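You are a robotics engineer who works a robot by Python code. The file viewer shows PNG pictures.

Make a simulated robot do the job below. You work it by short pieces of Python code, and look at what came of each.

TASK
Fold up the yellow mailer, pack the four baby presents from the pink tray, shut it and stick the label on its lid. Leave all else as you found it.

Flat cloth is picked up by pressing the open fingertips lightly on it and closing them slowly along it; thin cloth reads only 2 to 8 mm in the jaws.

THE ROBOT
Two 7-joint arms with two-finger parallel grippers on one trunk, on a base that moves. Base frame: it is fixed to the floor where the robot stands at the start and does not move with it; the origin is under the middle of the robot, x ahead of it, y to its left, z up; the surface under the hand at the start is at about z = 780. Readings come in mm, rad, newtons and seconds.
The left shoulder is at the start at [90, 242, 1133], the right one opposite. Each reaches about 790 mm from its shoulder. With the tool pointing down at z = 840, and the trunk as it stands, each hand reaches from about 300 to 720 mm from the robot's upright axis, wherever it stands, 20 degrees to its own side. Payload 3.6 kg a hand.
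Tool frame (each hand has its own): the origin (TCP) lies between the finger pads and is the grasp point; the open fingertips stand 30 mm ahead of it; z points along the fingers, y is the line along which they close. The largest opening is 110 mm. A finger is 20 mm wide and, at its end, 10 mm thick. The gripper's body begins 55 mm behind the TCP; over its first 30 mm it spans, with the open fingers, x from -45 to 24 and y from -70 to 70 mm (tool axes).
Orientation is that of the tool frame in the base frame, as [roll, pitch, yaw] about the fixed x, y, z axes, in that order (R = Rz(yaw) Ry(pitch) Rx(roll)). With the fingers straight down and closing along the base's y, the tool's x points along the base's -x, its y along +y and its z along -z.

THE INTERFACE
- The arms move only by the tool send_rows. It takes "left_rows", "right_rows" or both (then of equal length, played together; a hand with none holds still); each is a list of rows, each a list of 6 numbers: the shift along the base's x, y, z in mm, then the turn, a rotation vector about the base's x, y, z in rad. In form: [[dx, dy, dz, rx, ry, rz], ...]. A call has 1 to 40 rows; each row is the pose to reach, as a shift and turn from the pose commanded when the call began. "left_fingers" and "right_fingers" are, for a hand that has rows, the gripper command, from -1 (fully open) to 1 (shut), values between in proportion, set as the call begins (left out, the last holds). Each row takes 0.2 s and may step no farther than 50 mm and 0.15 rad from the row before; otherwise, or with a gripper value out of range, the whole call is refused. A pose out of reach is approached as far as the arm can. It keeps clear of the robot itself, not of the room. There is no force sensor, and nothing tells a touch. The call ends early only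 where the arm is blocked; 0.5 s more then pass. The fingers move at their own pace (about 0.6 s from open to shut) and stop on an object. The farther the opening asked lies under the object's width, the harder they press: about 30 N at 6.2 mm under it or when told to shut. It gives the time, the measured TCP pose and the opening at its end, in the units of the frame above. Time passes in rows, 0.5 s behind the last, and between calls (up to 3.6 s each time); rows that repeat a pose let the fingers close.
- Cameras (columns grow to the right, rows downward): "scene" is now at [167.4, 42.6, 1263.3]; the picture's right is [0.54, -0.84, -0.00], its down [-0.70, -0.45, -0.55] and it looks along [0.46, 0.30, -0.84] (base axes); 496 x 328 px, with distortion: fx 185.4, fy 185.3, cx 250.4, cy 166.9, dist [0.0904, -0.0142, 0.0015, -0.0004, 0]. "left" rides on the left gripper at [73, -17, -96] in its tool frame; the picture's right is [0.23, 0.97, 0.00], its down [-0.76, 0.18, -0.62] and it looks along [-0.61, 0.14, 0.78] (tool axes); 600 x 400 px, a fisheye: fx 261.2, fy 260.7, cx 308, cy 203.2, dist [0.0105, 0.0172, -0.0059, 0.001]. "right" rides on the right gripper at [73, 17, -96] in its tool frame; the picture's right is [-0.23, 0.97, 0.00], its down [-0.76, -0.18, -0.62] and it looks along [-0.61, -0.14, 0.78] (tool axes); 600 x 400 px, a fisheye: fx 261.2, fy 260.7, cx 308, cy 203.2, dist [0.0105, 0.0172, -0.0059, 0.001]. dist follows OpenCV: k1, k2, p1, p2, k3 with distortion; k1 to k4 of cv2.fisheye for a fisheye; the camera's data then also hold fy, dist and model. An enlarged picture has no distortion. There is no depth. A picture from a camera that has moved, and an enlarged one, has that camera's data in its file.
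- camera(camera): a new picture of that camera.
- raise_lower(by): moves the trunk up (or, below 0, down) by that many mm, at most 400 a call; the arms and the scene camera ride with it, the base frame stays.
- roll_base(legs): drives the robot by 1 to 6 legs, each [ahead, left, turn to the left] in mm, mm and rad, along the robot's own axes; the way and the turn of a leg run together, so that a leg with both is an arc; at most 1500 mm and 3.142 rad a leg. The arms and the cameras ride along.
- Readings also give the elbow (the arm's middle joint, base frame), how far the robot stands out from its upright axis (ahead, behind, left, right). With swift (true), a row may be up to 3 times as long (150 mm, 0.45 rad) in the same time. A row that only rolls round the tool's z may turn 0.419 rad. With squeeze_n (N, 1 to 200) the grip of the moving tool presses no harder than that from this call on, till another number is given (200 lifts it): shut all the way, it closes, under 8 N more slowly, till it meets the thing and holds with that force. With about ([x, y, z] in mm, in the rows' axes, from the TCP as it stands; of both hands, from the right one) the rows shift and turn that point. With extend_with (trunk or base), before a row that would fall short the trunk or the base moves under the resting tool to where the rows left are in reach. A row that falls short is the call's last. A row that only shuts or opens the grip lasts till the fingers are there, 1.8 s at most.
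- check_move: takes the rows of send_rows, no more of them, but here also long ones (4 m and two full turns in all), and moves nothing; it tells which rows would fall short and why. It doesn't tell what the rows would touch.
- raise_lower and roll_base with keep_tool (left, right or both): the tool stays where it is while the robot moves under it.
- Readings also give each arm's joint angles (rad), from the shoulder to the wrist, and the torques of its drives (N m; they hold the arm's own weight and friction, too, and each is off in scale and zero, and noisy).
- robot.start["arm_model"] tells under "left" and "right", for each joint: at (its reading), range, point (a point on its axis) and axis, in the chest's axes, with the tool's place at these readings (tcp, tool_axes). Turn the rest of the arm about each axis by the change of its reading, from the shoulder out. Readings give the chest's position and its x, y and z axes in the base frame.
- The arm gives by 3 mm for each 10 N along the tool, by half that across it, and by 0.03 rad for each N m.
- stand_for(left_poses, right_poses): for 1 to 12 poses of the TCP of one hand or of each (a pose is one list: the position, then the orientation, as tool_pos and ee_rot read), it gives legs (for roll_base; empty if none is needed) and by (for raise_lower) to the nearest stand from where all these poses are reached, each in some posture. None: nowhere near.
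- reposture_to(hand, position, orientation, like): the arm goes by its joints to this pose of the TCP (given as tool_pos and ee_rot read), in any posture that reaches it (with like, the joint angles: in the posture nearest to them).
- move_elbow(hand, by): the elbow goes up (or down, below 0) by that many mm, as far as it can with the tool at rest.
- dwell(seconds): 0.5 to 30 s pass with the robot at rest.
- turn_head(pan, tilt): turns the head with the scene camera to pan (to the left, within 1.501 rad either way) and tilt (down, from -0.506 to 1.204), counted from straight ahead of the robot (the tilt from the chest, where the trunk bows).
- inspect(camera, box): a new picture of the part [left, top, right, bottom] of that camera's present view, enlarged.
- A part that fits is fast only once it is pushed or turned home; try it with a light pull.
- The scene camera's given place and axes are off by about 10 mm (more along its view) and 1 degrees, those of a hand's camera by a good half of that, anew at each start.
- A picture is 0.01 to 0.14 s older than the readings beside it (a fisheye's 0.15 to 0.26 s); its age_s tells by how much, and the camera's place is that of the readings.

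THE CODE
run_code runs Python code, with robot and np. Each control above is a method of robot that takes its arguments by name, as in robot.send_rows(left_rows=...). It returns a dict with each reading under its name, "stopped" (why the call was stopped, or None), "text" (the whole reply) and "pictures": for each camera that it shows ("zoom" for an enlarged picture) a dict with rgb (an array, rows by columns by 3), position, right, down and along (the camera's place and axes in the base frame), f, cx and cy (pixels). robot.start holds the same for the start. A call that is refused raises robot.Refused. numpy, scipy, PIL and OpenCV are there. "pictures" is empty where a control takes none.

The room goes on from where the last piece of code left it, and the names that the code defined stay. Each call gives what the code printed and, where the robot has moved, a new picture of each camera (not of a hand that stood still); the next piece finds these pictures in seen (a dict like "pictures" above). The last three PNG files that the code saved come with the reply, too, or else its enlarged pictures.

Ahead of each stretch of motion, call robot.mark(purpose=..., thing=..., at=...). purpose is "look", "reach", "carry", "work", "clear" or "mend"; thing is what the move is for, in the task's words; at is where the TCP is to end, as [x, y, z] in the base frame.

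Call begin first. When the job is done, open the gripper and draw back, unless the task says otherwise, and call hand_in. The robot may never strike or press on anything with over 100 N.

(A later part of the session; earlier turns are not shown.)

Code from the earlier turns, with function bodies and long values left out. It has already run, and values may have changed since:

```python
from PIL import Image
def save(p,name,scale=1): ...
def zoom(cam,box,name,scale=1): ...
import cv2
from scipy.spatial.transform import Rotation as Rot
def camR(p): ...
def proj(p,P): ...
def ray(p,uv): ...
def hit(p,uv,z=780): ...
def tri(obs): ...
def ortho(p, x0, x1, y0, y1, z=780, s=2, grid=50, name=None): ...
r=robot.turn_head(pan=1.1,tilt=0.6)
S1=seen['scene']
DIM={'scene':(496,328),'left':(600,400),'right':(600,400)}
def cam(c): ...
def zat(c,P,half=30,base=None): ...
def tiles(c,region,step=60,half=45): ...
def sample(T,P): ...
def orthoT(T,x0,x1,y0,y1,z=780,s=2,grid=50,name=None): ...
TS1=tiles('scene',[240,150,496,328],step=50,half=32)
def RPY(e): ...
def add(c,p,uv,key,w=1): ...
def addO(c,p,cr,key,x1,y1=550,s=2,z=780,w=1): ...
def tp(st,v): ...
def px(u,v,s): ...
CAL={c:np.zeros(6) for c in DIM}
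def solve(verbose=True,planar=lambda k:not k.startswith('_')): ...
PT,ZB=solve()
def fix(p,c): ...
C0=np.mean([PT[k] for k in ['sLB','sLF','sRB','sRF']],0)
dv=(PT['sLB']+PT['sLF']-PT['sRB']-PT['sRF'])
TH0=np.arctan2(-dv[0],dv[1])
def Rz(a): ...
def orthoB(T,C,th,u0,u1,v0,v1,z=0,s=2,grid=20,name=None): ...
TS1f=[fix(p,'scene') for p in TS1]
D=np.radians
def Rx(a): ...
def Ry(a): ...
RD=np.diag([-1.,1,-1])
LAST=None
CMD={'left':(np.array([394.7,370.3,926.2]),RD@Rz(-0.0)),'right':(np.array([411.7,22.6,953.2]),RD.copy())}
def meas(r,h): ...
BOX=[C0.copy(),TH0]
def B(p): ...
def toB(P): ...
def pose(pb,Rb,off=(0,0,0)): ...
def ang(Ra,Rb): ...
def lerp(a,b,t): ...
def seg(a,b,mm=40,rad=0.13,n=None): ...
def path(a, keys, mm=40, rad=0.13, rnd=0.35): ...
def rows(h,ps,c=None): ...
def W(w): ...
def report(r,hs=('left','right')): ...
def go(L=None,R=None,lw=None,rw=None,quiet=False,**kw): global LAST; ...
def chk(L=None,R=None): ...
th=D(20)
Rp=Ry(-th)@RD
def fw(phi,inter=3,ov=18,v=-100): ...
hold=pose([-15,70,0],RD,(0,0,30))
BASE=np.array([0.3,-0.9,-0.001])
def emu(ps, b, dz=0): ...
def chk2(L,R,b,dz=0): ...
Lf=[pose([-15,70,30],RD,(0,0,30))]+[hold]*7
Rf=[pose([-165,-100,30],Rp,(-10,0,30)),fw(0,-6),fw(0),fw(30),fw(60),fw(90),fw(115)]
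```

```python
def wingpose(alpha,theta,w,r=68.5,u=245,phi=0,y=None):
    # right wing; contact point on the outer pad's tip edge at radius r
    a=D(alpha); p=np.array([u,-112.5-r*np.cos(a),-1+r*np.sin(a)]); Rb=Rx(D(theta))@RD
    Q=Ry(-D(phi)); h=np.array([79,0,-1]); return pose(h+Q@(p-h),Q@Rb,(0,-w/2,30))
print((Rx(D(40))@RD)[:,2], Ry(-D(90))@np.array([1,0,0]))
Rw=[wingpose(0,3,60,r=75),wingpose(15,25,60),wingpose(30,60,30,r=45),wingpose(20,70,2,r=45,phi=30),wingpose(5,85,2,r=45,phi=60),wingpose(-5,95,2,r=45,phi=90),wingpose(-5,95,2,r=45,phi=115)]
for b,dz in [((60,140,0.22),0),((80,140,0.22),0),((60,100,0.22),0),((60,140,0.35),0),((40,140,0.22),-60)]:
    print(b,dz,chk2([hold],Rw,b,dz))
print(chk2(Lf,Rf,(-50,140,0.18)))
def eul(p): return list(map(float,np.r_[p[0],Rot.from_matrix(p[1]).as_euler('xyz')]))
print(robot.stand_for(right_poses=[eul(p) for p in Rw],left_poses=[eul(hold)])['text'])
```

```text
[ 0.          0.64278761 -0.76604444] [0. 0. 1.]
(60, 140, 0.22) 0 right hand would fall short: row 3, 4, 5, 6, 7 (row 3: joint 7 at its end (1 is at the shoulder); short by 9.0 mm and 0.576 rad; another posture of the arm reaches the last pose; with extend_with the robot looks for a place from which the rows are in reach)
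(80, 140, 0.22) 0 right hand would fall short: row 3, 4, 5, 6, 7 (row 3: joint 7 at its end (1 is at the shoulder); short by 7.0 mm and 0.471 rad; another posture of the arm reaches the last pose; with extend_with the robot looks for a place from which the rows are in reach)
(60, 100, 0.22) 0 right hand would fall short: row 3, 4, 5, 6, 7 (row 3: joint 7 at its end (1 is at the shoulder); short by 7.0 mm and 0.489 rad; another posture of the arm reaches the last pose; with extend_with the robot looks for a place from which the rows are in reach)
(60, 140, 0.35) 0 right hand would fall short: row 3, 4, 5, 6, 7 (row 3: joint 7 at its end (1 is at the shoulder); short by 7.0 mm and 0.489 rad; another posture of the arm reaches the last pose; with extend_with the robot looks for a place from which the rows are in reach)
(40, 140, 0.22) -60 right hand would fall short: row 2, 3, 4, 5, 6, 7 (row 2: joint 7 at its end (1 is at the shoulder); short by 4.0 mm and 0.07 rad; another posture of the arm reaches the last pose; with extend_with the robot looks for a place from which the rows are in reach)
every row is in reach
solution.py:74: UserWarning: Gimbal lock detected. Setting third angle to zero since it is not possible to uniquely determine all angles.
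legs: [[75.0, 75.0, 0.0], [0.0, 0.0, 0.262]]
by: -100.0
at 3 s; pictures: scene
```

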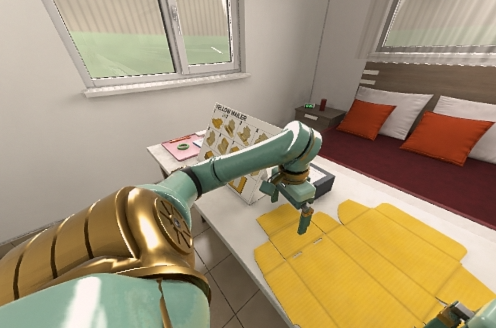

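```python
AM=robot.start['arm_model']
def rv2m(a,t):
    K=np.array([[0,-a[2],a[1]],[a[2],0,-a[0]],[-a[1],a[0],0]]); return np.eye(3)+np.sin(t)*K+(1-np.cos(t))*K@K
_M={h:dict(at=np.array(AM[h]['at']),P=np.array(AM[h]['point']),A=np.array(AM[h]['axis'])/np.linalg.norm(AM[h]['axis'],axis=1)[:,None],tcp=np.array(AM[h]['tcp']),R=np.array(AM[h]['tool_axes']).T,rng=np.array(AM[h]['range'])) for h in AM}
CH0=(np.array([69.8,-0.5,1136.9]),np.array([[0.9806,0,-0.1959],[0,1,0],[0.1959,0,0.9806]]).T)
def chest(b,dz=0): return (np.r_[b[0],b[1],dz]+Rz(b[2])@(CH0[0]-[0.3,-0.9,0]),Rz(b[2])@CH0[1])
def chest_of(r): return (np.array(r['chest position'],float),np.array(r['chest axes'],float).T)
def fk(h,q,ch):
    m=_M[h]; R=ch[1].copy(); t=ch[0].copy(); Ps=[];As=[]
    for i in range(7):
        Ps.append(R@m['P'][i]+t); As.append(R@m['A'][i]); Ri=rv2m(m['A'][i],q[i]-m['at'][i])
        t=t+R@(m['P'][i]-Ri@m['P'][i]); R=R@Ri
    return R@m['tcp']+t,R@m['R'],np.array(Ps),np.array(As)
def ik(h,ps,q,ch,it=40,lim=True):
    q=np.array(q,float); m=_M[h]
    for _ in range(it):
        p,R,Ps,As=fk(h,q,ch); e=np.r_[(ps[0]-p)/300,Rot.from_matrix(ps[1]@R.T).as_rotvec()]
        if np.linalg.norm(e)<1e-4: break
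        J=np.r_[np.cross(As,p-Ps).T/300,As.T]
        w=np.ones(7)
        for k in range(2):
            Jw=J*w; dq=w*(Jw.T@np.linalg.solve(Jw@Jw.T+1e-4*np.eye(6),e))
            if not lim: break
            b=((q<=m['rng'][:,0]+0.02)&(dq<0))|((q>=m['rng'][:,1]-0.02)&(dq>0))
            if not b.any(): break
            w[b]=0
        dq*=min(1,0.3/np.abs(dq).max()); q+=dq
        if lim: q=np.clip(q,m['rng'][:,0]+0.02,m['rng'][:,1]-0.02)
    return q,np.linalg.norm(e)
def track(h,ps,q,ch,lim=True,show=True):
    cur=fk(h,q,ch)[:2]; worst=0
    for i,p in enumerate(ps):
        for s in seg(cur,p,25,0.1): q,e=ik(h,s,q,ch,it=12,lim=lim); worst=max(worst,e)
        cur=p; f=fk(h,q,ch)
        if show: print(i,q.round(2),'err',round(e,3),'elbow',f[2][3].round(),'wrist',f[2][5].round())
    return q,worst
qR=np.array([1.932,0.166,-1.703,1.817,-1.963,1.717,-2.037]); qL=np.array([0.546,1.037,-0.138,2.176,2.527,-2.82,1.922])
print(fk('right',qR,CH0)[:2]); print(fk('left',qL,CH0)[0])
track('right',Rf,qR,chest((-50,140,0.18)),lim=False)
track('right',Rw,qR,chest((75,120,0.22)),lim=False)
def sols(h,p,ch,n=60,seed=0):
    rg=np.random.default_rng(seed); out=[]
    for _ in range(n):
        q,e=ik(h,p,rg.uniform(*_M[h]['rng'].T),ch,it=80)
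        if e<1e-3: out.append(q)
    return sorted(out,key=lambda q:(q[5]>0,fk(h,q,ch)[2][3][2]))
for q in sols('right',Rw[0],chest((75,120,0.22)),30): print(q.round(2),fk('right',q,chest((75,120,0.22)))[2][3].round())
```

```text
(array([409.42381546,  21.76093111, 954.33721278]), array([[-0.99999152, -0.00140146,  0.00030885],
       [-0.00135999,  0.99999769,  0.00166355],
       [-0.00031114,  0.0016572 , -0.9999911 ]]))
[392.95437638 369.69905363 925.35674867]
0 [ 1.82  0.35 -2.17  2.5  -2.82  1.74 -1.28] err 0.0 elbow [ 392. -110. 1132.] wrist [ 214.   86. 1014.]
1 [ 1.71  0.34 -2.26  2.39 -2.93  1.67 -1.27] err 0.0 elbow [ 390. -109. 1098.] wrist [222.  86. 965.]
2 [ 1.72  0.35 -2.25  2.37 -2.91  1.64 -1.29] err 0.0 elbow [ 390. -114. 1100.] wrist [231.  87. 965.]
3 [ 1.81  0.39 -2.18  2.42 -2.79  1.65 -1.34] err 0.0 elbow [ 391. -125. 1130.] wrist [ 241.   88. 1003.]
4 [ 1.89  0.46 -2.12  2.4  -2.66  1.6  -1.44] err 0.0 elbow [ 387. -144. 1155.] wrist [ 268.   90. 1031.]
5 [ 1.92  0.5  -2.1   2.32 -2.57  1.54 -1.54] err 0.0 elbow [ 383. -156. 1164.] wrist [ 299.   92. 1040.]
6 [ 1.92  0.51 -2.09  2.24 -2.54  1.49 -1.61] err 0.0 elbow [ 382. -161. 1161.] wrist [ 323.   94. 1035.]
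0 [ 1.66  0.46 -1.84  1.14 -1.9   1.43 -2.73] err 0.0 elbow [ 521. -144. 1093.] wrist [ 712.   53. 1001.]
1 [ 1.55  0.66 -1.61  1.23 -1.66  1.27 -2.89] err 0.0 elbow [ 503. -204. 1076.] wrist [ 718.  -22. 1010.]
2 [ 1.22  0.71 -1.25  1.03 -1.14  1.25 -3.5 ] err 0.0 elbow [ 471. -225. 1007.] wrist [ 725. -112.  926.]
3 [ 0.96  0.93 -0.98  1.46 -0.97  0.95 -3.86] err 0.0 elbow [ 416. -292.  996.] wrist [ 659. -144.  942.]
4 [ 0.71  0.96 -0.72  1.6  -0.81  1.09 -4.56] err 0.0 elbow [ 379. -311.  975.] wrist [ 624. -161.  936.]
5 [ 0.54  1.03 -0.58  1.79 -0.83  1.21 -5.11] err 0.0 elbow [ 350. -332.  977.] wrist [ 584. -165.  946.]
6 [ 0.2   1.13 -0.41  2.05 -0.81  1.05 -5.56] err 0.0 elbow [ 301. -362.  991.] wrist [ 512. -170.  940.]
[ 0.98  0.02 -0.16  1.14  1.12 -2.43  1.25] [449. -45. 932.]
[ 1.   -0.28  0.33  1.14  0.5  -2.37  0.87] [430.  29. 944.]
[ 0.98  0.02 -0.17  1.14  2.41  2.43  2.53] [449. -46. 932.]
[ 0.99 -0.23  0.25  1.14  1.93  2.41  2.26] [432.  17. 939.]
[ 1.03 -0.33  0.44  1.14  1.78  2.32  2.21] [427.  43. 951.]
[ 1.3   0.43 -1.14  1.14 -2.6   1.88 -2.98] [ 499. -142. 1012.]
[ 1.47  0.47 -1.47  1.14 -2.27  1.66 -2.83] [ 511. -149. 1050.]
at 3 s; pictures: none, as the robot has not moved
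```

```python
def leg(b):
    d=Rz(-BASE[2])[:2,:2]@(np.array(b[:2],float)-BASE[:2]); t=b[2]-BASE[2]
    if abs(t)>1e-4: d=np.linalg.solve(np.array([[np.sin(t),np.cos(t)-1],[1-np.cos(t),np.sin(t)]])/t,d)
    return [float(d[0]),float(d[1]),float(t)]
def sync(r,hs=('left','right')):
    global BASE,LAST
    LAST=r; BASE=np.array(r['robot x, y, heading'],float)
    for h in hs: CMD[h]=meas(r,h)
robot.mark(purpose='reach',thing='yellow mailer',at=[411.7,22.6,953.2])
r=robot.roll_base(legs=[leg((-50,140,0.18))],keep_tool='both'); print(r['text'])
r=robot.turn_head(pan=-0.05,tilt=0.95); sync(r); report(r)
```

```text
clock: 6.3
left_tool_pos: [395.5, 368.7, 925.4]
left_ee_rot: [3.138, -0.002, 3.135]
left_width: 109.7
left_joint angles: [1.196, 0.489, -0.895, 1.88, 2.412, -2.813, 2.185]
left_joint torques: [14.3, -0.45, 4.94, 2.11, 0.0, 0.02, 0.0]
left_elbow: [214.9, 563.0, 993.6]
right_tool_pos: [411.0, 19.6, 952.9]
right_ee_rot: [3.14, 0.0, 3.141]
right_width: 110.0
right_joint angles: [2.023, 0.86, -1.836, 2.122, -1.986, 1.707, -2.253]
right_joint torques: [11.72, -1.5, 7.41, -1.19, -0.02, -0.13, 0.1]
right_elbow: [332.0, -255.4, 1183.8]
trunk travel left (down, up): [-251.0, 512.0]
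robot x, y, heading: [-50.0, 139.1, 0.175]
stands out: [539.0, 307.0, 442.0, 528.0]
chest position: [19.6, 154.0, 1137.7]
chest axes: [[0.9655, 0.1714, -0.1962], [-0.1749, 0.9846, -0.0003], [0.1931, 0.0346, 0.9806]]
head pan, tilt: [1.1, 0.6]
left tcpB [-47.8 168.7 144.7] errB [0. 0. 0.] rot [0. 0. 0.] w 109.7 q [ 1.2   0.49 -0.9   1.88  2.41 -2.81  2.18] elb [220. 563. 996.]
right tcpB [ -58.3 -180.5  171.9] errB [0. 0. 0.] rot [0. 0. 0.] w 110.0 q [ 2.02  0.86 -1.84  2.12 -1.99  1.71 -2.25] elb [ 332. -255. 1184.]
at 8 s; pictures: scene
```

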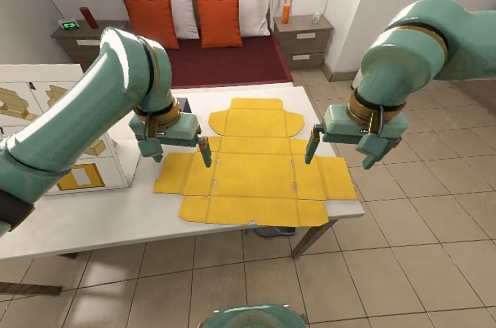

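```python
ANG=dict(F=0,K=0,FL=0,FR=0,KL=0,KR=0,oL=0,sL=0,iL=0,oR=0,sR=0,iR=0,lid=0,wL=0,wR=0,T=0)
def hinge(T,p,axis,a):
    R=rv2m(np.array(axis,float),D(a)); p=np.array([p[0],p[1],-1.]); return (T[0]+T[1]@(p-R@p),T[1]@R)
def frames(A):
    I=(np.zeros(3),np.eye(3)); F={'floor':I}
    F['F']=hinge(I,(-79,0),(0,1,0),A['F']); F['K']=hinge(I,(79,0),(0,-1,0),A['K'])
    F['lid']=hinge(F['K'],(158,0),(0,-1,0),A['lid']); F['T']=hinge(F['lid'],(312.5,0),(0,-1,0),A['T'])
    for s,n in((1,'L'),(-1,'R')):
        F['F'+n]=hinge(F['F'],(0,s*120),(s,0,0),A['F'+n]); F['K'+n]=hinge(F['K'],(0,s*120),(s,0,0),A['K'+n])
        F['w'+n]=hinge(F['lid'],(0,s*112.5),(s,0,0),A['w'+n])
        F['o'+n]=hinge(I,(0,s*123),(s,0,0),A['o'+n]); F['s'+n]=hinge(F['o'+n],(0,s*202),(s,0,0),A['s'+n]); F['i'+n]=hinge(F['s'+n],(0,s*208.3),(s,0,0),A['i'+n])
    return F
POLY={'floor':[(-79,-123),(79,-123),(79,123),(-79,123)],'F':[(-79,-120.3),(-156.7,-120.3),(-156.7,120.3),(-79,120.3)],'K':[(79,-120.3),(158,-120.3),(158,120.3),(79,120.3)],
'lid':[(158,-112.5),(312.5,-112.5),(312.5,112.5),(158,112.5)],'T':[(312.5,-107.5),(365,-107.5),(379,-101.5),(385,-87.5),(385,87.5),(379,101.5),(365,107.5),(312.5,107.5)]}
for s,n in((1,'L'),(-1,'R')):
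    e=[(82,120),(82,191),(86,194.6),(138.6,194.6),(151.3,170),(154.5,120)]
    POLY['F'+n]=[(-a,s*b) for a,b in e]; POLY['K'+n]=[(a,s*b) for a,b in e]
    POLY['w'+n]=[(a,s*b) for a,b in [(160.5,112.5),(164,127),(174,143),(191,159),(225,181),(282,181),(305.5,112.5)]]
    POLY['o'+n]=[(a,s*b) for a,b in [(-80,123),(-80,202),(80,202),(80,123)]]
    POLY['s'+n]=[(a,s*b) for a,b in [(-76,202),(-76,208.3),(76,208.3),(76,202)]]
    POLY['i'+n]=[(a,s*b) for a,b in [(-76,208.3),(-73,283.5),(73,283.5),(76,208.3)]]
def mp(k,uv,A=None,z=0):
    F=frames(A or ANG)[k]; return F[0]+F[1]@np.array([uv[0],uv[1],z])
def overlay(p,name=None,A=None,scale=2,only=None,col=(255,0,0)):
    im=np.array(Image.fromarray(p['rgb']).resize((int(p['rgb'].shape[1]*scale),int(p['rgb'].shape[0]*scale)),Image.LANCZOS)); F=frames(A or ANG)
    polys=[(k,v) for k,v in POLY.items()]+[('floor',[(a*25.5,b*114.5),(a*58.5,b*114.5),(a*58.5,b*119),(a*25.5,b*119)]) for a in(1,-1) for b in(1,-1)]
    for k,pl in polys:
        if only and k not in only: continue
        P=np.array([B(F[k][0]+F[k][1]@np.array([a,b,0])) for a,b in pl+pl[:1]])
        P=np.concatenate([np.linspace(P[i],P[i+1],10) for i in range(len(P)-1)])
        uv=(proj(p,P)+.5)*scale-.5
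        for i in range(len(uv)-1):
            if np.isfinite(uv[i:i+2]).all() and np.abs(uv[i:i+2]).max()<1e4: cv2.line(im,tuple((uv[i]*16).astype(int)),tuple((uv[i+1]*16).astype(int)),col,1,cv2.LINE_AA,4)
    if name: Image.fromarray(im).save(name)
    return im
def zb(c,pb,half,base=None):
    base=fix(base or cam(c),c); u,v=proj(base,B(pb))[0]; W_,H_=DIM[c]; hv=half*(0.66 if c=='scene' else 1)
    box=[int(max(0,u-half)),int(max(0,v-hv)),int(min(W_,u+half)),int(min(H_,v+hv))]
    return fix(robot.inspect(camera=c,box=box)['pictures']['zoom'],c)
p=zb('scene',[20,0,0],115); overlay(p,'z1.png',scale=2.6)
p=zb('scene',[-110,-90,0],50); overlay(p,'z2.png',scale=2.6)
```

```text
at 8 s; pictures: z1.png, z2.png
```

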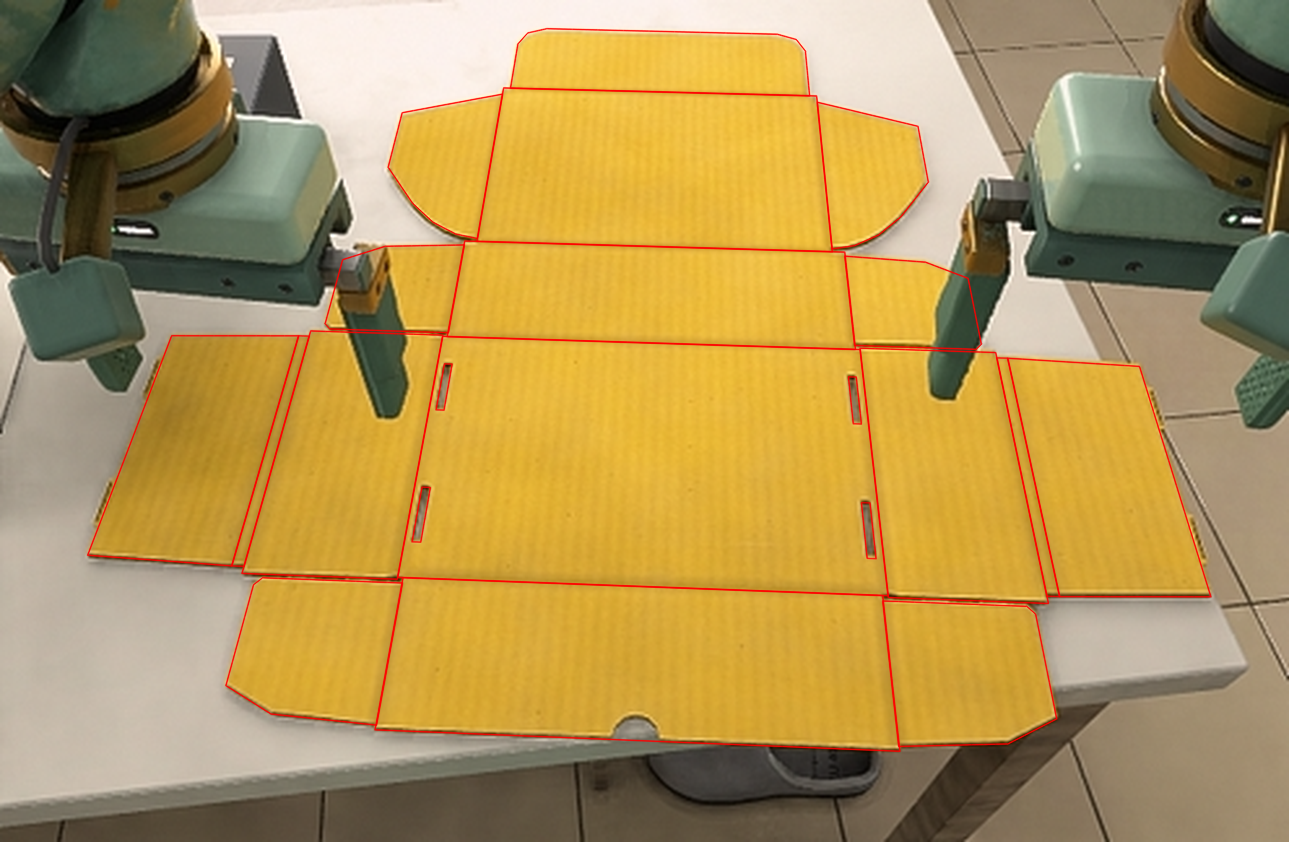

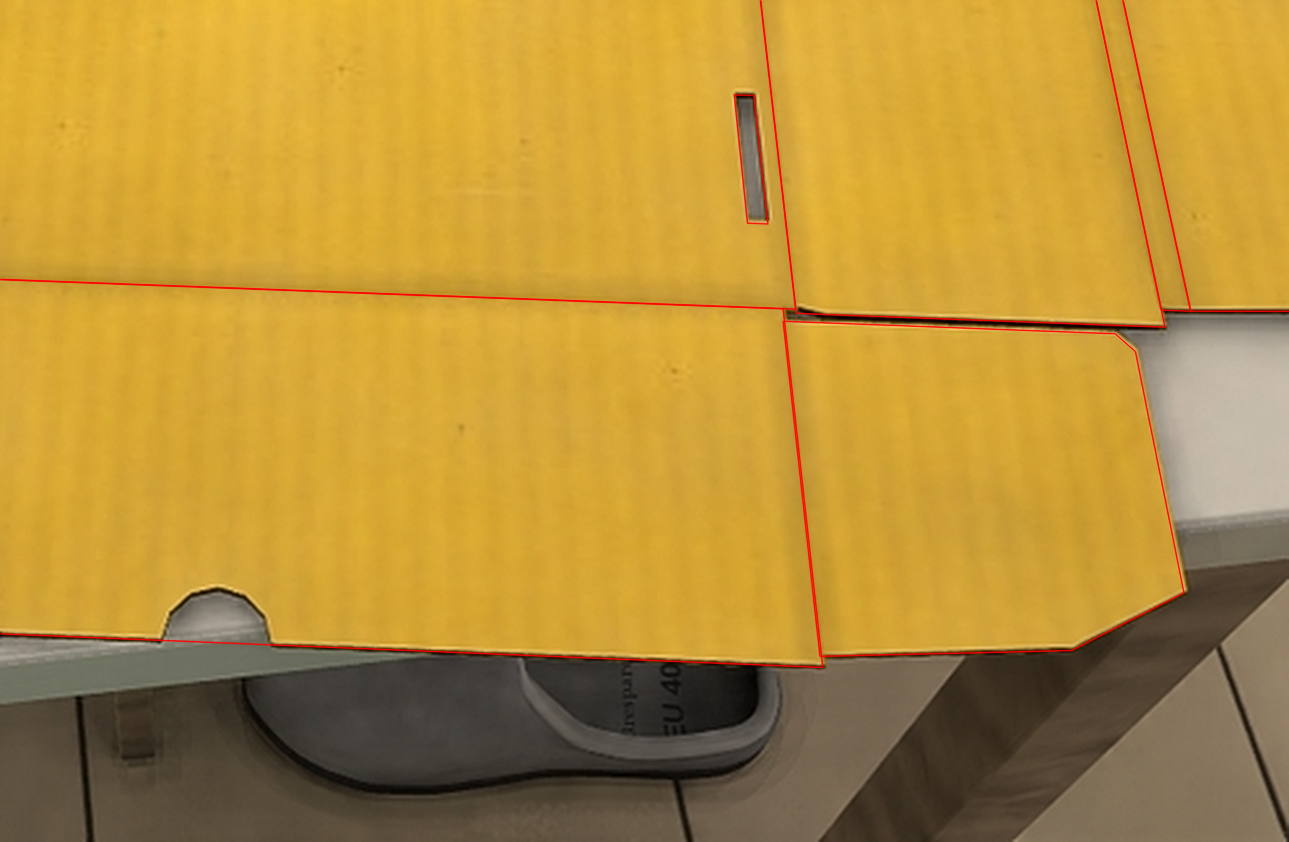

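```python
CMD['left']=(CMD['left'][0],CMD['left'][1]); 
hp=lambda z:pose([-15,70,z],RD,(0,0,30))
Lp=path(CMD['left'],[hp(40),hp(8)],mm=35)+seg(hp(8),hp(-3.5),mm=6)
Rr=path(CMD['right'],[pose([-175,-100,35],Rp,(-10,0,30)),fw(0,-6)],mm=35)
chk(Lp,Rr)
robot.mark(purpose='reach',thing='yellow mailer: floor panel and front wall',at=list(fw(0,-6)[0]))
r=go(Lp,Rr,lw=60,rw=0)
p=zb('right',[-150,-100,0],70); overlay(p,'z1.png',scale=1.5)
p=zb('scene',[-110,-30,0],70); overlay(p,'z2.png',scale=2.6)
```

```text
right hand would fall short: row 6 (row 6: joint 4 at its end (1 is at the shoulder); short by 30.0 mm and 0.052 rad; another posture of the arm reaches the last pose; with extend_with the robot looks for a place from which the rows are in reach)
!! None clock: 9.6
left_tool_pos: [436.3, 273.4, 813.9]
left_ee_rot: [-3.14, 0.001, -3.069]
left_width: 60.1
left_joint angles: [1.056, 0.176, -0.998, 1.517, 1.691, -2.354, 1.792]
left_joint torques: [12.91, -2.3, 3.61, 3.21, -0.09, -0.18, 0.04]
left_elbow: [234.9, 469.0, 943.1]
right_tool_pos: [299.6, 75.1, 865.4]
right_ee_rot: [3.138, 0.277, -3.088]
right_width: 0.1
right_joint angles: [1.817, 0.548, -2.011, 2.512, -2.663, 1.738, -1.51]
right_joint torques: [9.38, 0.86, 5.82, 0.99, -0.18, -0.34, 0.04]
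right_elbow: [380.2, -167.5, 1137.7]
right hand out of reach, approached as far as the arm can: row 6 (row 6: joint 4 at its end (1 is at the shoulder); short by 31.0 mm and 0.052 rad)
left joints allow a turn about the tool's z of: [4.712, -1.222]
right joints allow a turn about the tool's z of: [4.712, -2.269]
trunk travel left (down, up): [-251.0, 512.0]
robot x, y, heading: [-49.9, 139.0, 0.175]
stands out: [558.0, 307.0, 344.0, 454.0]
chest position: [19.2, 152.5, 1135.9]
chest axes: [[0.9656, 0.1713, -0.1958], [-0.1747, 0.9846, 0.0001], [0.1928, 0.0341, 0.9806]]
head pan, tilt: [-0.051, 0.948]
left tcpB [-14.1  71.   32.8] errB [0.9 1.  6.3] rot [-0.002 -0.001 -0.001] w 60.1 q [ 1.06  0.18 -1.    1.52  1.69 -2.35  1.79] elb [235. 469. 943.]
right tcpB [-165.1 -116.7   84.3] errB [ 11.4 -16.7  78.5] rot [ 0.004  0.072 -0.019] w 0.1 q [ 1.82  0.55 -2.01  2.51 -2.66  1.74 -1.51] elb [ 380. -168. 1138.]
Traceback (most recent call last):
  File "code19", line 8, in <module>
    r=go(Lp,Rr,lw=60,rw=0)
  File "code13", line 64, in go
    print('!!',r['stopped'],r['text']); report(r); raise RuntimeError('stopped')
                                                   ^^^^^^^^^^^^^^^^^^^^^^^^^^^^^
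RuntimeError: stopped
at 10 s; pictures: scene, right, left
```

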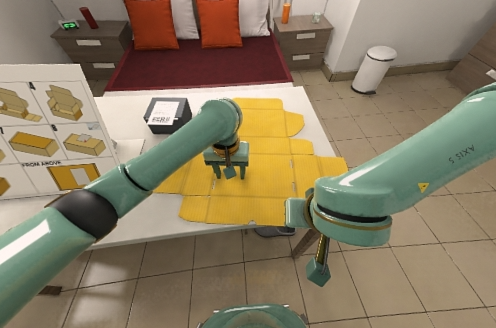

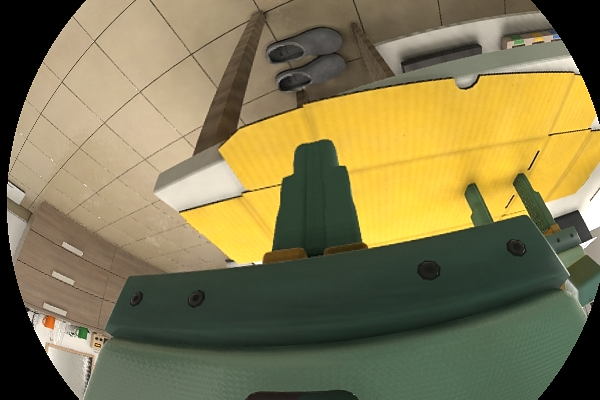

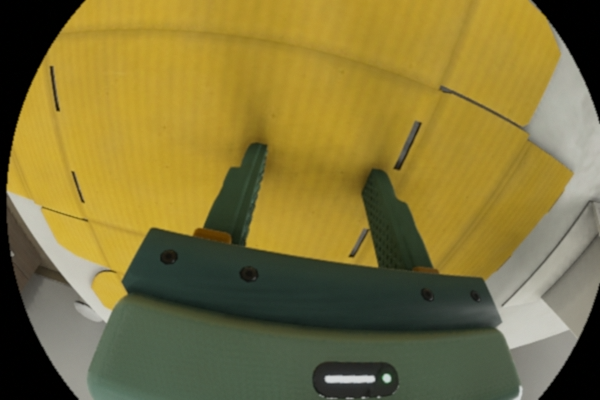

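```python
print(toB(Lp[5][0]),toB(Rr[5][0]),len(Lp),len(Rr))
print(robot.check_move(right_rows=[[0,0,0,0,0,0]])['text'])
CMD['left']=Lp[5]; CMD['right']=meas(LAST,'right')
Rr=path(CMD['right'],[pose([-162,-100,25],Rp,(-10,0,30)),fw(0,-5)],mm=30)
chk(None,Rr+[fw(a) for a in range(0,106,5)])
print([toB(p[0]).round() for p in Rr])
```

```text
[-15.    70.    32.25] [-186.9673006  -104.2286688    64.10178849] 7 8
every row is in reach
every row is in reach
[array([-176., -105.,   61.]), array([-179., -100.,   34.]), array([-176., -100.,    6.])]
at 10 s; pictures: scene
```

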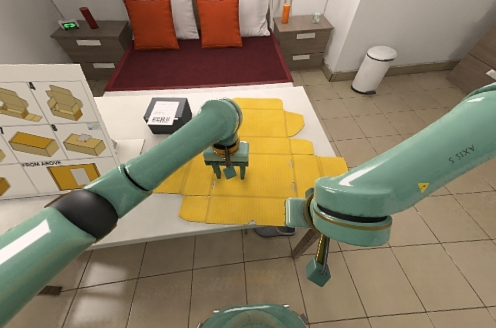

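```python
_go=go
def go(L=None,R=None,force=False,**kw):
    if (L or R) and not force:
        n=max(len(L or []),len(R or [])); a={}
        idx=list(range(n)) if n<=40 else sorted(set(np.linspace(0,n-1,40).round().astype(int)))
        if L: a['left_rows']=rows('left',[L[min(i,len(L)-1)] for i in idx])
        if R: a['right_rows']=rows('right',[R[min(i,len(R)-1)] for i in idx])
        t=robot.check_move(**a)['text']
        if 'every row is in reach' not in t: raise RuntimeError('not sent: '+t)
    return _go(L,R,**kw)
r=go(seg(CMD['left'],hp(-3.5),n=3),Rr)
p=zb('right',[-150,-100,0],70); overlay(p,'z1.png',scale=1.5)
p=zb('left',[-15,70,0],110); overlay(p,'z2.png',scale=1.5)
```

```text
left tcpB [-14.2  71.   32.7] errB [0.8 1.  6.2] rot [ 0.002 -0.005 -0.   ] w 60.1 q [ 1.05  0.18 -1.    1.52  1.69 -2.35  1.79] elb [233. 466. 937.]
right tcpB [-175.7 -100.8    4.8] errB [-0.2 -0.8 -1. ] rot [ 0.002 -0.001 -0.002] w 0.1 q [ 1.82  0.25 -2.36  2.39 -2.86  1.55 -1.1 ] elb [ 391.  -83. 1126.]
at 11 s; pictures: scene, right, z1.png, z2.png
```

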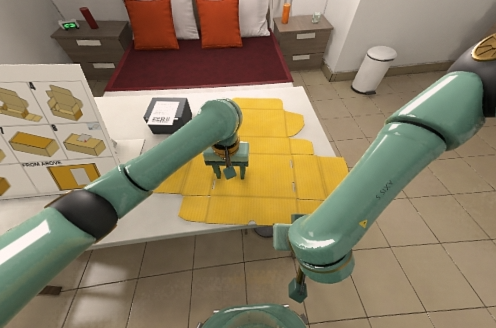

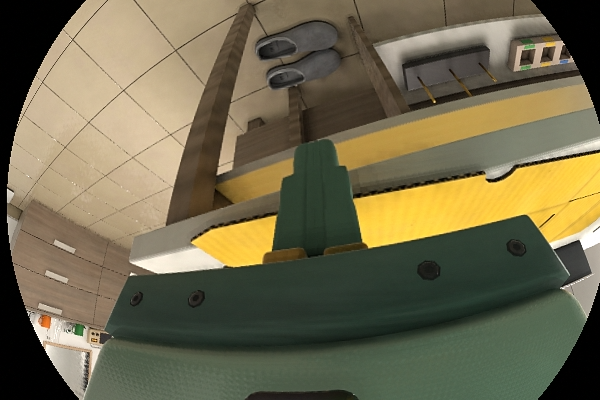

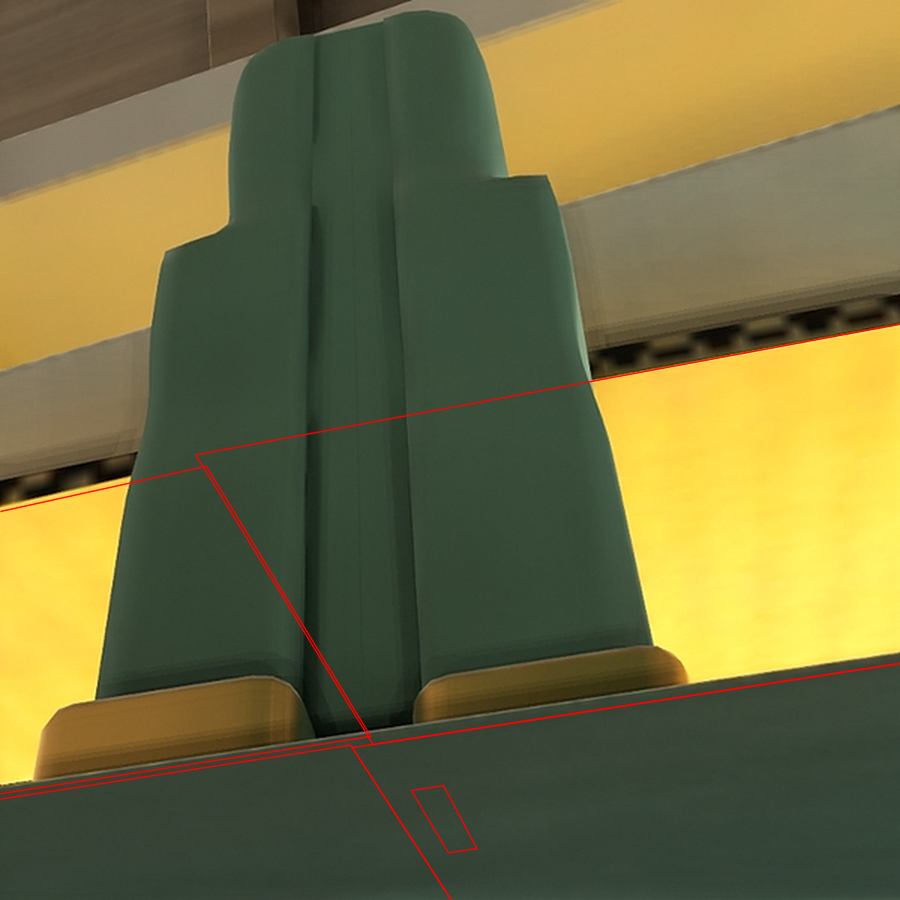

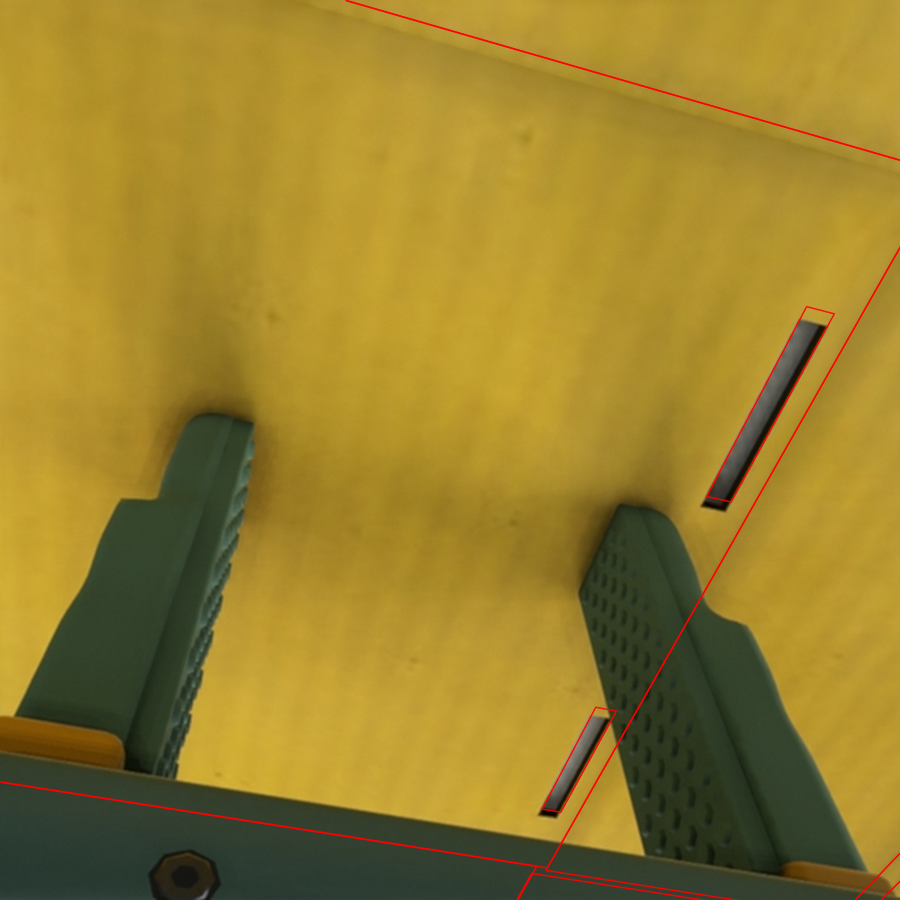

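```python
from scipy import ndimage as ndi
SL={'sLB':(41.75,116.7),'sLF':(-41.75,116.7),'sRB':(41.75,-116.7),'sRF':(-41.75,-116.7)}
def unfix(p,c):
    q=dict(p); x=CAL[c]; R=Rot.from_rotvec(x[3:]).as_matrix()@camR(p); q['position']=p['position']-R.T@x[:3]; q['right'],q['down'],q['along']=R; q['fixed']=False; return q
def slot(c,k,base=None,half=None,sr=(28,14)):
    u,v=SL[k]; p=zb(c,[u,v,0],half or (42 if c=='scene' else 55),base)
    im=orthoB([p],BOX[0],BOX[1],u-sr[0],u+sr[0],v-sr[1],v+sr[1],s=5,grid=0).astype(float)
    yel=(im[...,0]-im[...,2]); m=yel<0.5*np.median(yel)
    lab,n=ndi.label(m); best=None
    for i in range(1,n+1):
        rr,cc=np.nonzero(lab==i); L_=(rr.max()-rr.min()+1)/5; W_=(cc.max()-cc.min()+1)/5
        if 27<L_<38 and 2<W_<10: best=(u+sr[0]-rr.mean()/5,v+sr[1]-cc.mean()/5,L_,W_)
    return p,best
for c in ['scene','left','right']:
    base=cam(c)
    for k in SL:
        try: p,b=slot(c,k,base)
        except Exception as e: print(c,k,e); continue
        print(c,k,None if b is None else np.round(b,1))
        if b is not None: add(c,unfix(p,c),proj(p,B([b[0],b[1],0]))[0],k)
pr1=zb('right',[-150,-170,0],45); overlay(pr1,'z1.png',scale=1.5)
pr2=zb('right',[-150,0,0],45); overlay(pr2,'z2.png',scale=1.5)
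pl1=zb('left',[-80,190,0],45); overlay(pl1,'z3.png',scale=1.5)
```

```text
scene sLB None
scene sLF [-41.6 116.2  32.6   4.6]
scene sRB [  42.3 -117.1   32.6    4.6]
scene sRF [ -41.1 -117.2   32.6    4.6]
left sLB None
left sLF [-40.  116.7  33.2   4.6]
left sRB [  44.2 -119.2   32.8    4.4]
left sRF [ -40.3 -119.2   33.     4.4]
right sLB None
right sLF None
right sRB None
right sRF None
at 11 s; pictures: z1.png, z2.png, z3.png
```

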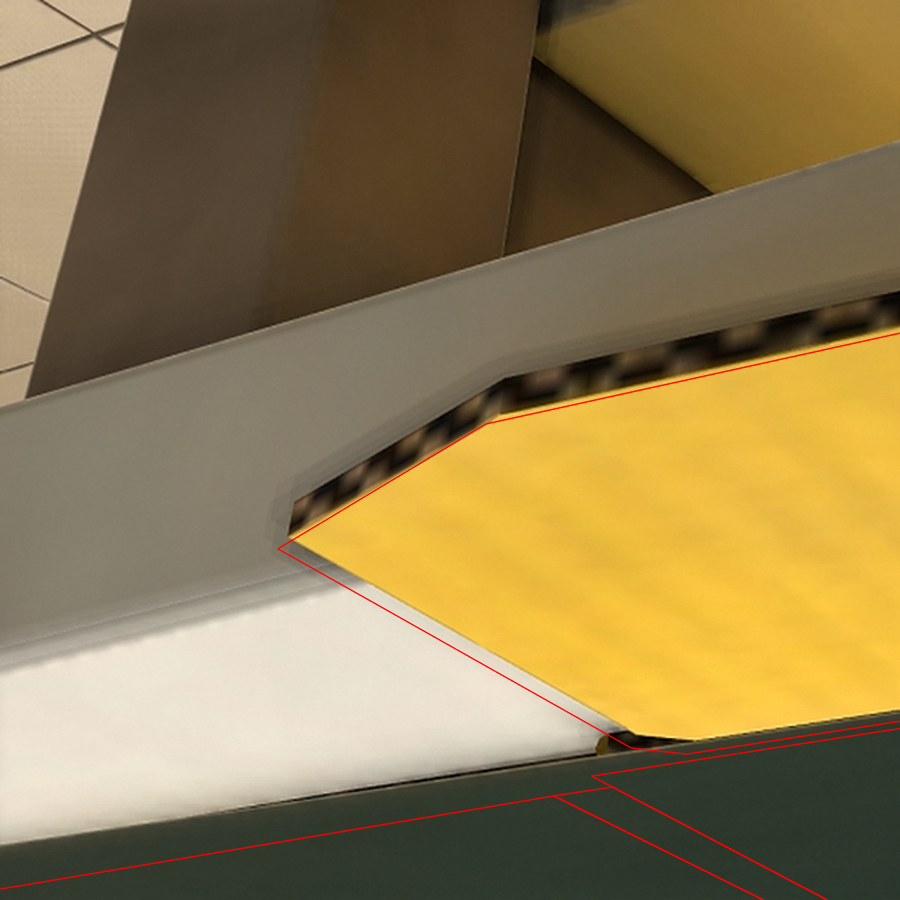

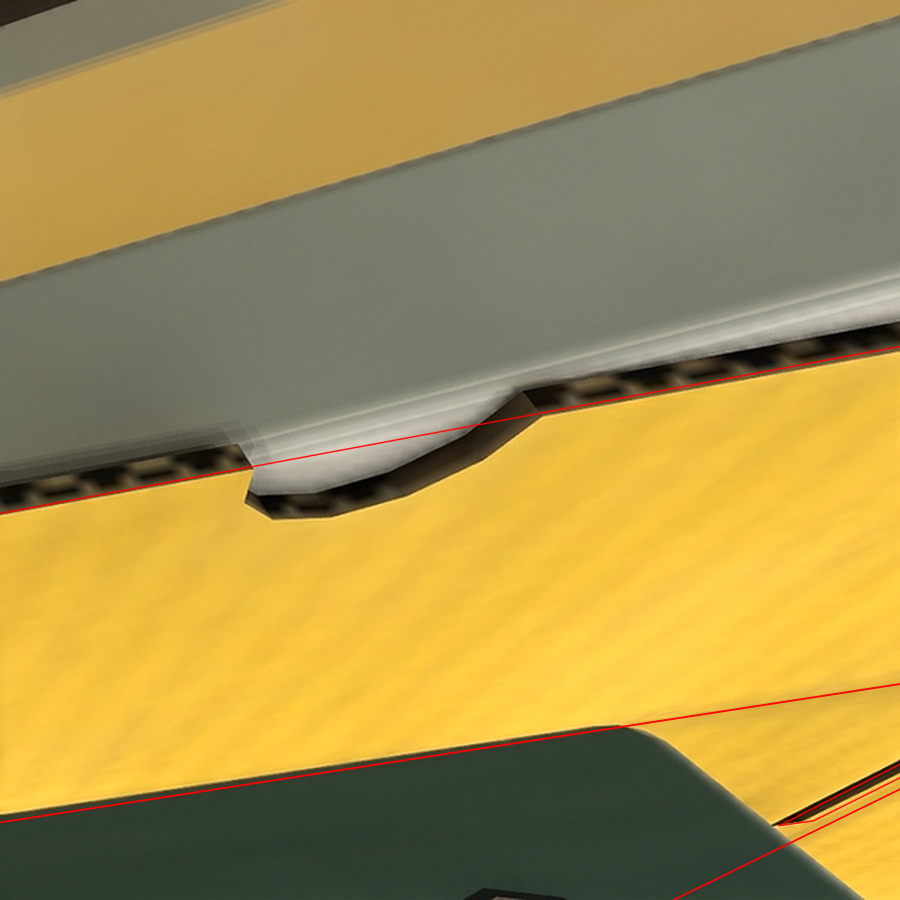

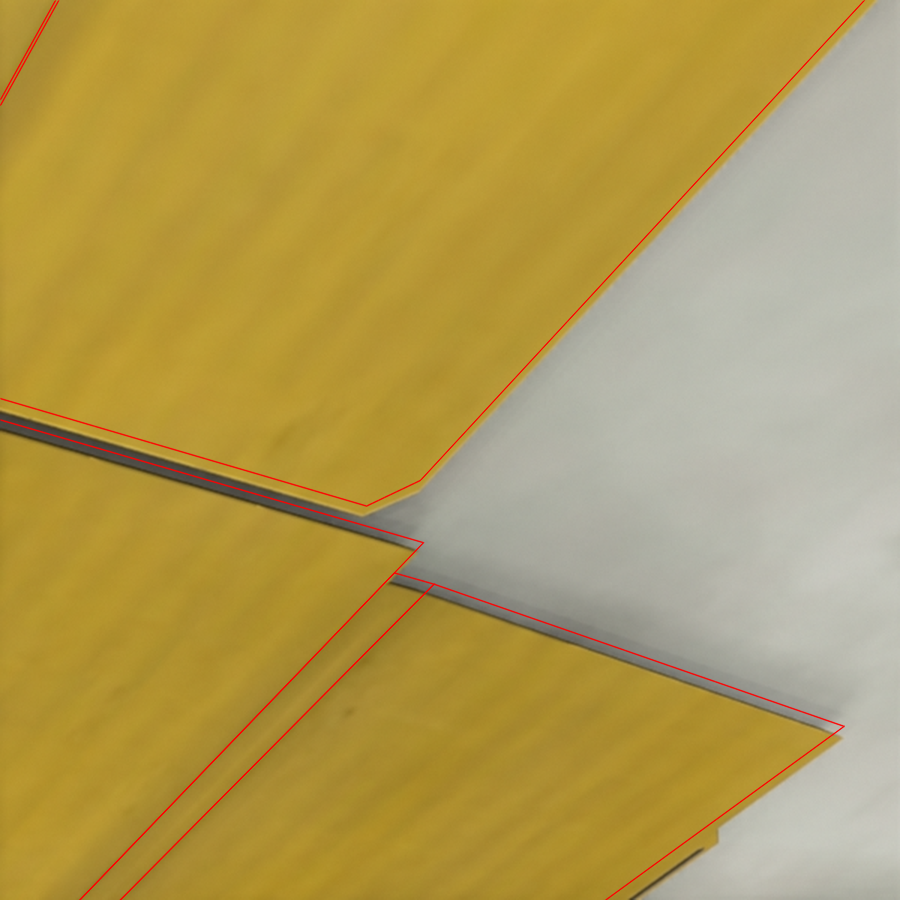

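```python
add('left',unfix(pl1,'left'),px(416,551,1.5),'oLF'); add('left',unfix(pl1,'left'),px(843,738,1.5),'iLF')
PT,ZB=solve()
C0=np.mean([PT[k] for k in ['sLB','sLF','sRB','sRF']],0)
dv=(PT['sLB']+PT['sLF']-PT['sRB']-PT['sRF']); TH0=np.arctan2(-dv[0],dv[1]); print(C0,np.degrees(TH0))
for k,v in PT.items(): print(k,(Rz(TH0).T@(v-C0)).round(1))
```

```text
scene [-7.6485 -4.5655 17.1109 -0.0014  0.0066  0.0071] [2.0657 2.0967 0.9859 0.0036 0.0036 0.0016]
left [-5.4565 -1.936  -6.4605 -0.0064 -0.004  -0.0111] [0.3621 0.3938 0.5374 0.0021 0.0016 0.0014]
right [-3.0947  2.9527  9.4785 -0.0075 -0.0069  0.0041] [0.4006 0.4484 0.5392 0.0025 0.0021 0.0014]
z 781.5299579708993 0.661829981463189 rms 0.4638921506147553
[('left', 'sRB', np.float64(1.7)), ('left', 'tip', np.float64(1.4)), ('scene', 'tip', np.float64(1.3)), ('left', 'iLF', np.float64(1.3)), ('left', 'sRF', np.float64(1.2)), ('right', 'fLF', np.float64(1.2)), ('left', 'iLF', np.float64(1.1)), ('left', 'sLF', np.float64(1.1))]
[456.36927758 203.37052826 781.65939391] 4.2332632568682085
eBL1 [139.  194.9  -0.1]
eBL2 [151.6 170.4  -0.2]
eBR1 [ 138.8 -194.6   -0.1]
eBR2 [ 151.2 -170.4   -0.1]
eFL1 [-138.9  194.6   -0.1]
eFL2 [-151.7  170.1   -0.2]
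fLF [-157.   120.3   -0.3]
fRF [-156.3 -120.2   -0.3]
iLB [ 72.8 284.   -0. ]
iLF [-73.3 283.3  -0.1]
oLF [-80.1 201.8  -0.2]
oRB [  79.8 -201.8   -0.2]
oRF [ -80.2 -201.3   -0.2]
sLB [ 41.7 117.   -0.1]
sLF [-41.7 116.7  -0.1]
sRB [  41.8 -116.9    0.2]
sRF [ -41.8 -116.9    0.1]
at 11 s; pictures: none, as the robot has not moved
```

```python
BOX[:]=[C0.copy(),TH0]
Rr=[fw(0,0),fw(0,2.5),fw(3,3),fw(8,3),fw(14,3),fw(21,3),fw(29,3),fw(37,3),fw(45,3)]
robot.mark(purpose='work',thing='yellow mailer: front wall',at=list(fw(105)[0]))
r=go(None,Rr)
ANG['F']=45
p=zb('scene',[-90,0,0],90); overlay(p,'z1.png',scale=2.6)
p=zb('left',[-110,0,30],130); overlay(p,'z2.png',scale=1.5)
```

```text
right tcpB [-146.5  -99.2   59. ] errB [-0.3  0.8 -0.1] rot [-0.001  0.    -0.002] w 0.1 q [ 1.98  0.34 -2.26  2.42 -2.64  1.48 -1.24] elb [ 388. -111. 1178.]
at 13 s; pictures: scene, right, z1.png, z2.png
```

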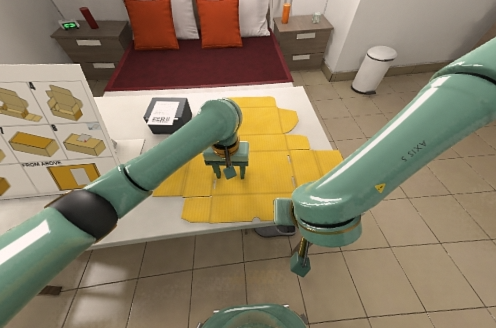

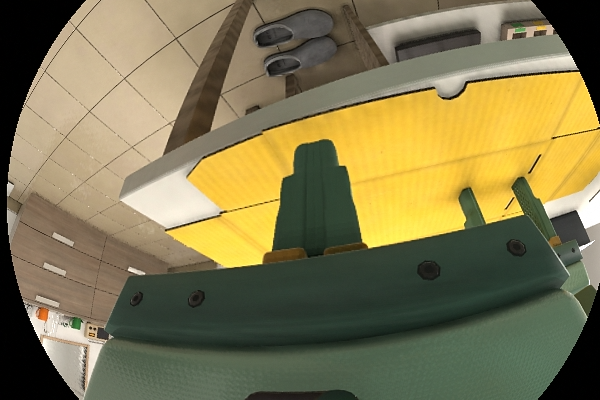

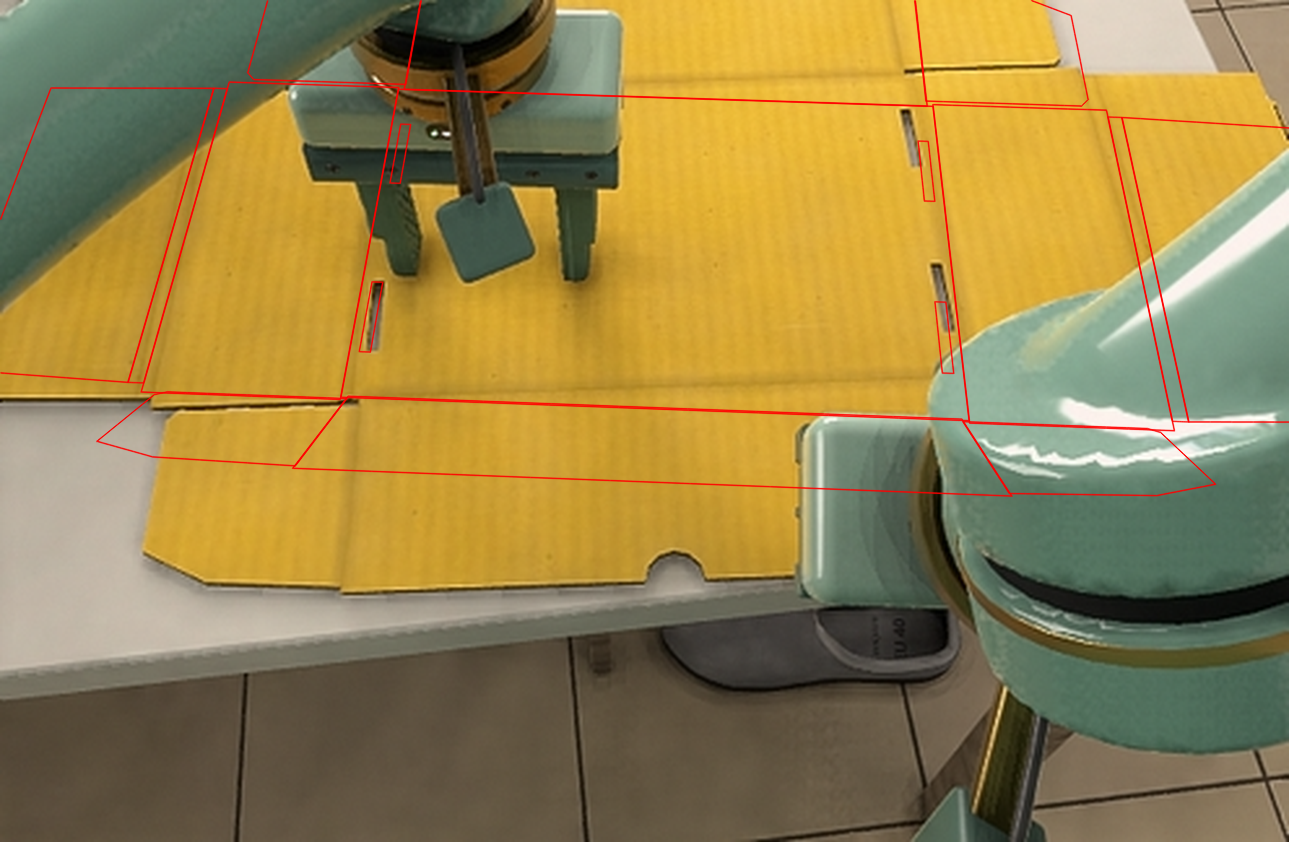

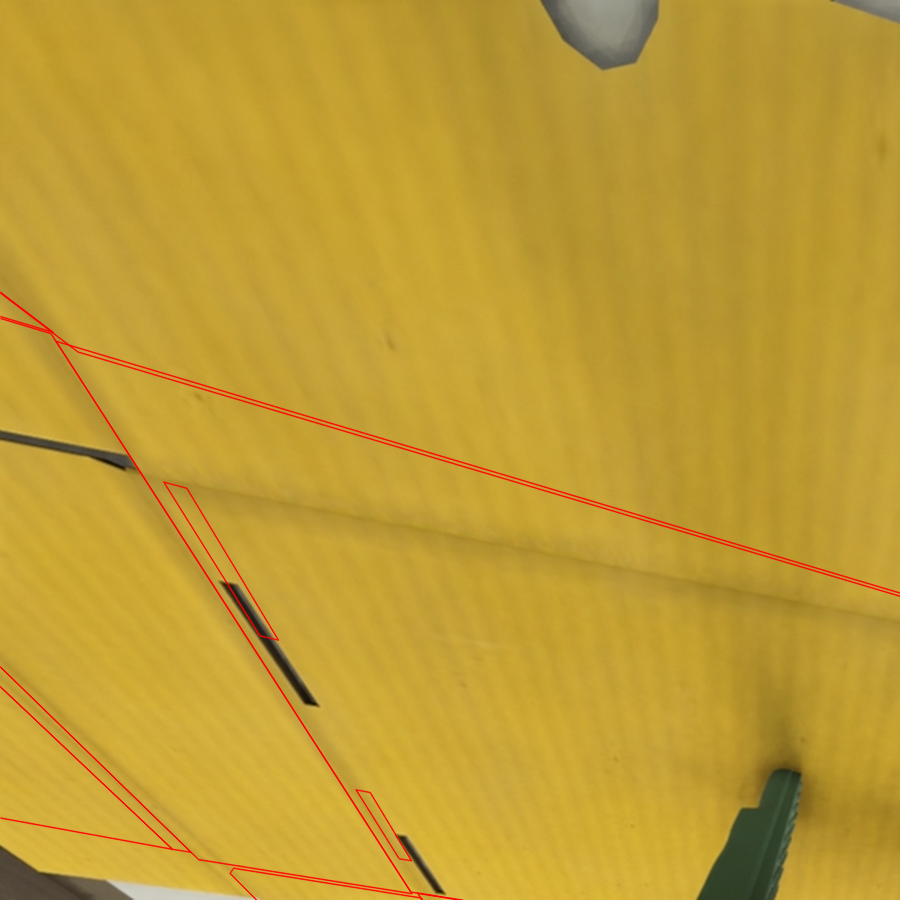

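```python
print(LAST['text'])
ANG['F']=0
def locate(cams=('scene',),keys=None,sr=(45,25),setbox=True):
    A=[];Bq=[]
    for c in cams:
        base=cam(c)
        for k in keys or SL:
            try: p,b=slot(c,k,base,sr=sr)
            except Exception as e: continue
            if b is not None: A.append(SL[k]); Bq.append(B([b[0],b[1],0])[:2]); print(c,k,np.round(b,1))
    A=np.array(A);Bq=np.array(Bq); a=A-A.mean(0); b=Bq-Bq.mean(0)
    t=np.arctan2((a[:,0]*b[:,1]-a[:,1]*b[:,0]).sum(),(a*b).sum()); c=Bq.mean(0)-Rz(t)[:2,:2]@A.mean(0)
    print('centre',c.round(1),'deg',np.degrees(t).round(2),'res',np.abs(A@Rz(t)[:2,:2].T+c-Bq).max().round(1))
    if setbox: BOX[:]=[np.r_[c,BOX[0][2]],t]
locate()
p=zb('right',[-150,-60,0],90); overlay(p,'z1.png',scale=1.5)
p=zb('scene',[-130,60,0],45); overlay(p,'z2.png',scale=2.6)
p=zb('left',[-15,70,0],90); overlay(p,'z3.png',scale=1.5)
```

```text
clock: 13.1
left_tool_pos: [437.6, 270.6, 812.3]
left_ee_rot: [3.141, 0.005, -3.063]
left_width: 60.1
left_joint angles: [1.054, 0.176, -0.997, 1.52, 1.684, -2.349, 1.794]
left_joint torques: [8.18, -1.05, 0.93, 1.36, 0.36, -0.13, -0.16]
left_elbow: [232.8, 468.7, 939.7]
right_tool_pos: [317.6, 93.6, 840.7]
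right_ee_rot: [-3.14, 0.349, -3.069]
right_width: 0.1
right_joint angles: [1.977, 0.34, -2.255, 2.417, -2.644, 1.484, -1.237]
right_joint torques: [11.09, 0.71, 5.48, 0.8, -0.25, -0.17, 0.07]
right_elbow: [387.9, -111.4, 1178.3]
right joints allow a turn about the tool's z of: [4.538, -2.269]
trunk travel left (down, up): [-251.0, 512.0]
robot x, y, heading: [-49.9, 139.0, 0.175]
stands out: [558.0, 307.0, 344.0, 400.0]
chest position: [19.3, 152.5, 1135.8]
chest axes: [[0.9655, 0.1715, -0.1959], [-0.1748, 0.9846, 0.0002], [0.1929, 0.0341, 0.9806]]
head pan, tilt: [-0.051, 0.948]
scene sLF [-41.9 114.5  32.6   6.8]
scene sRB [  60.  -111.7   32.6    6.6]
scene sRF [ -23.5 -118.2   32.4    6.8]
centre [465.2 205.4] deg 8.77 res 0.2
at 13 s; pictures: z1.png, z2.png, z3.png
```

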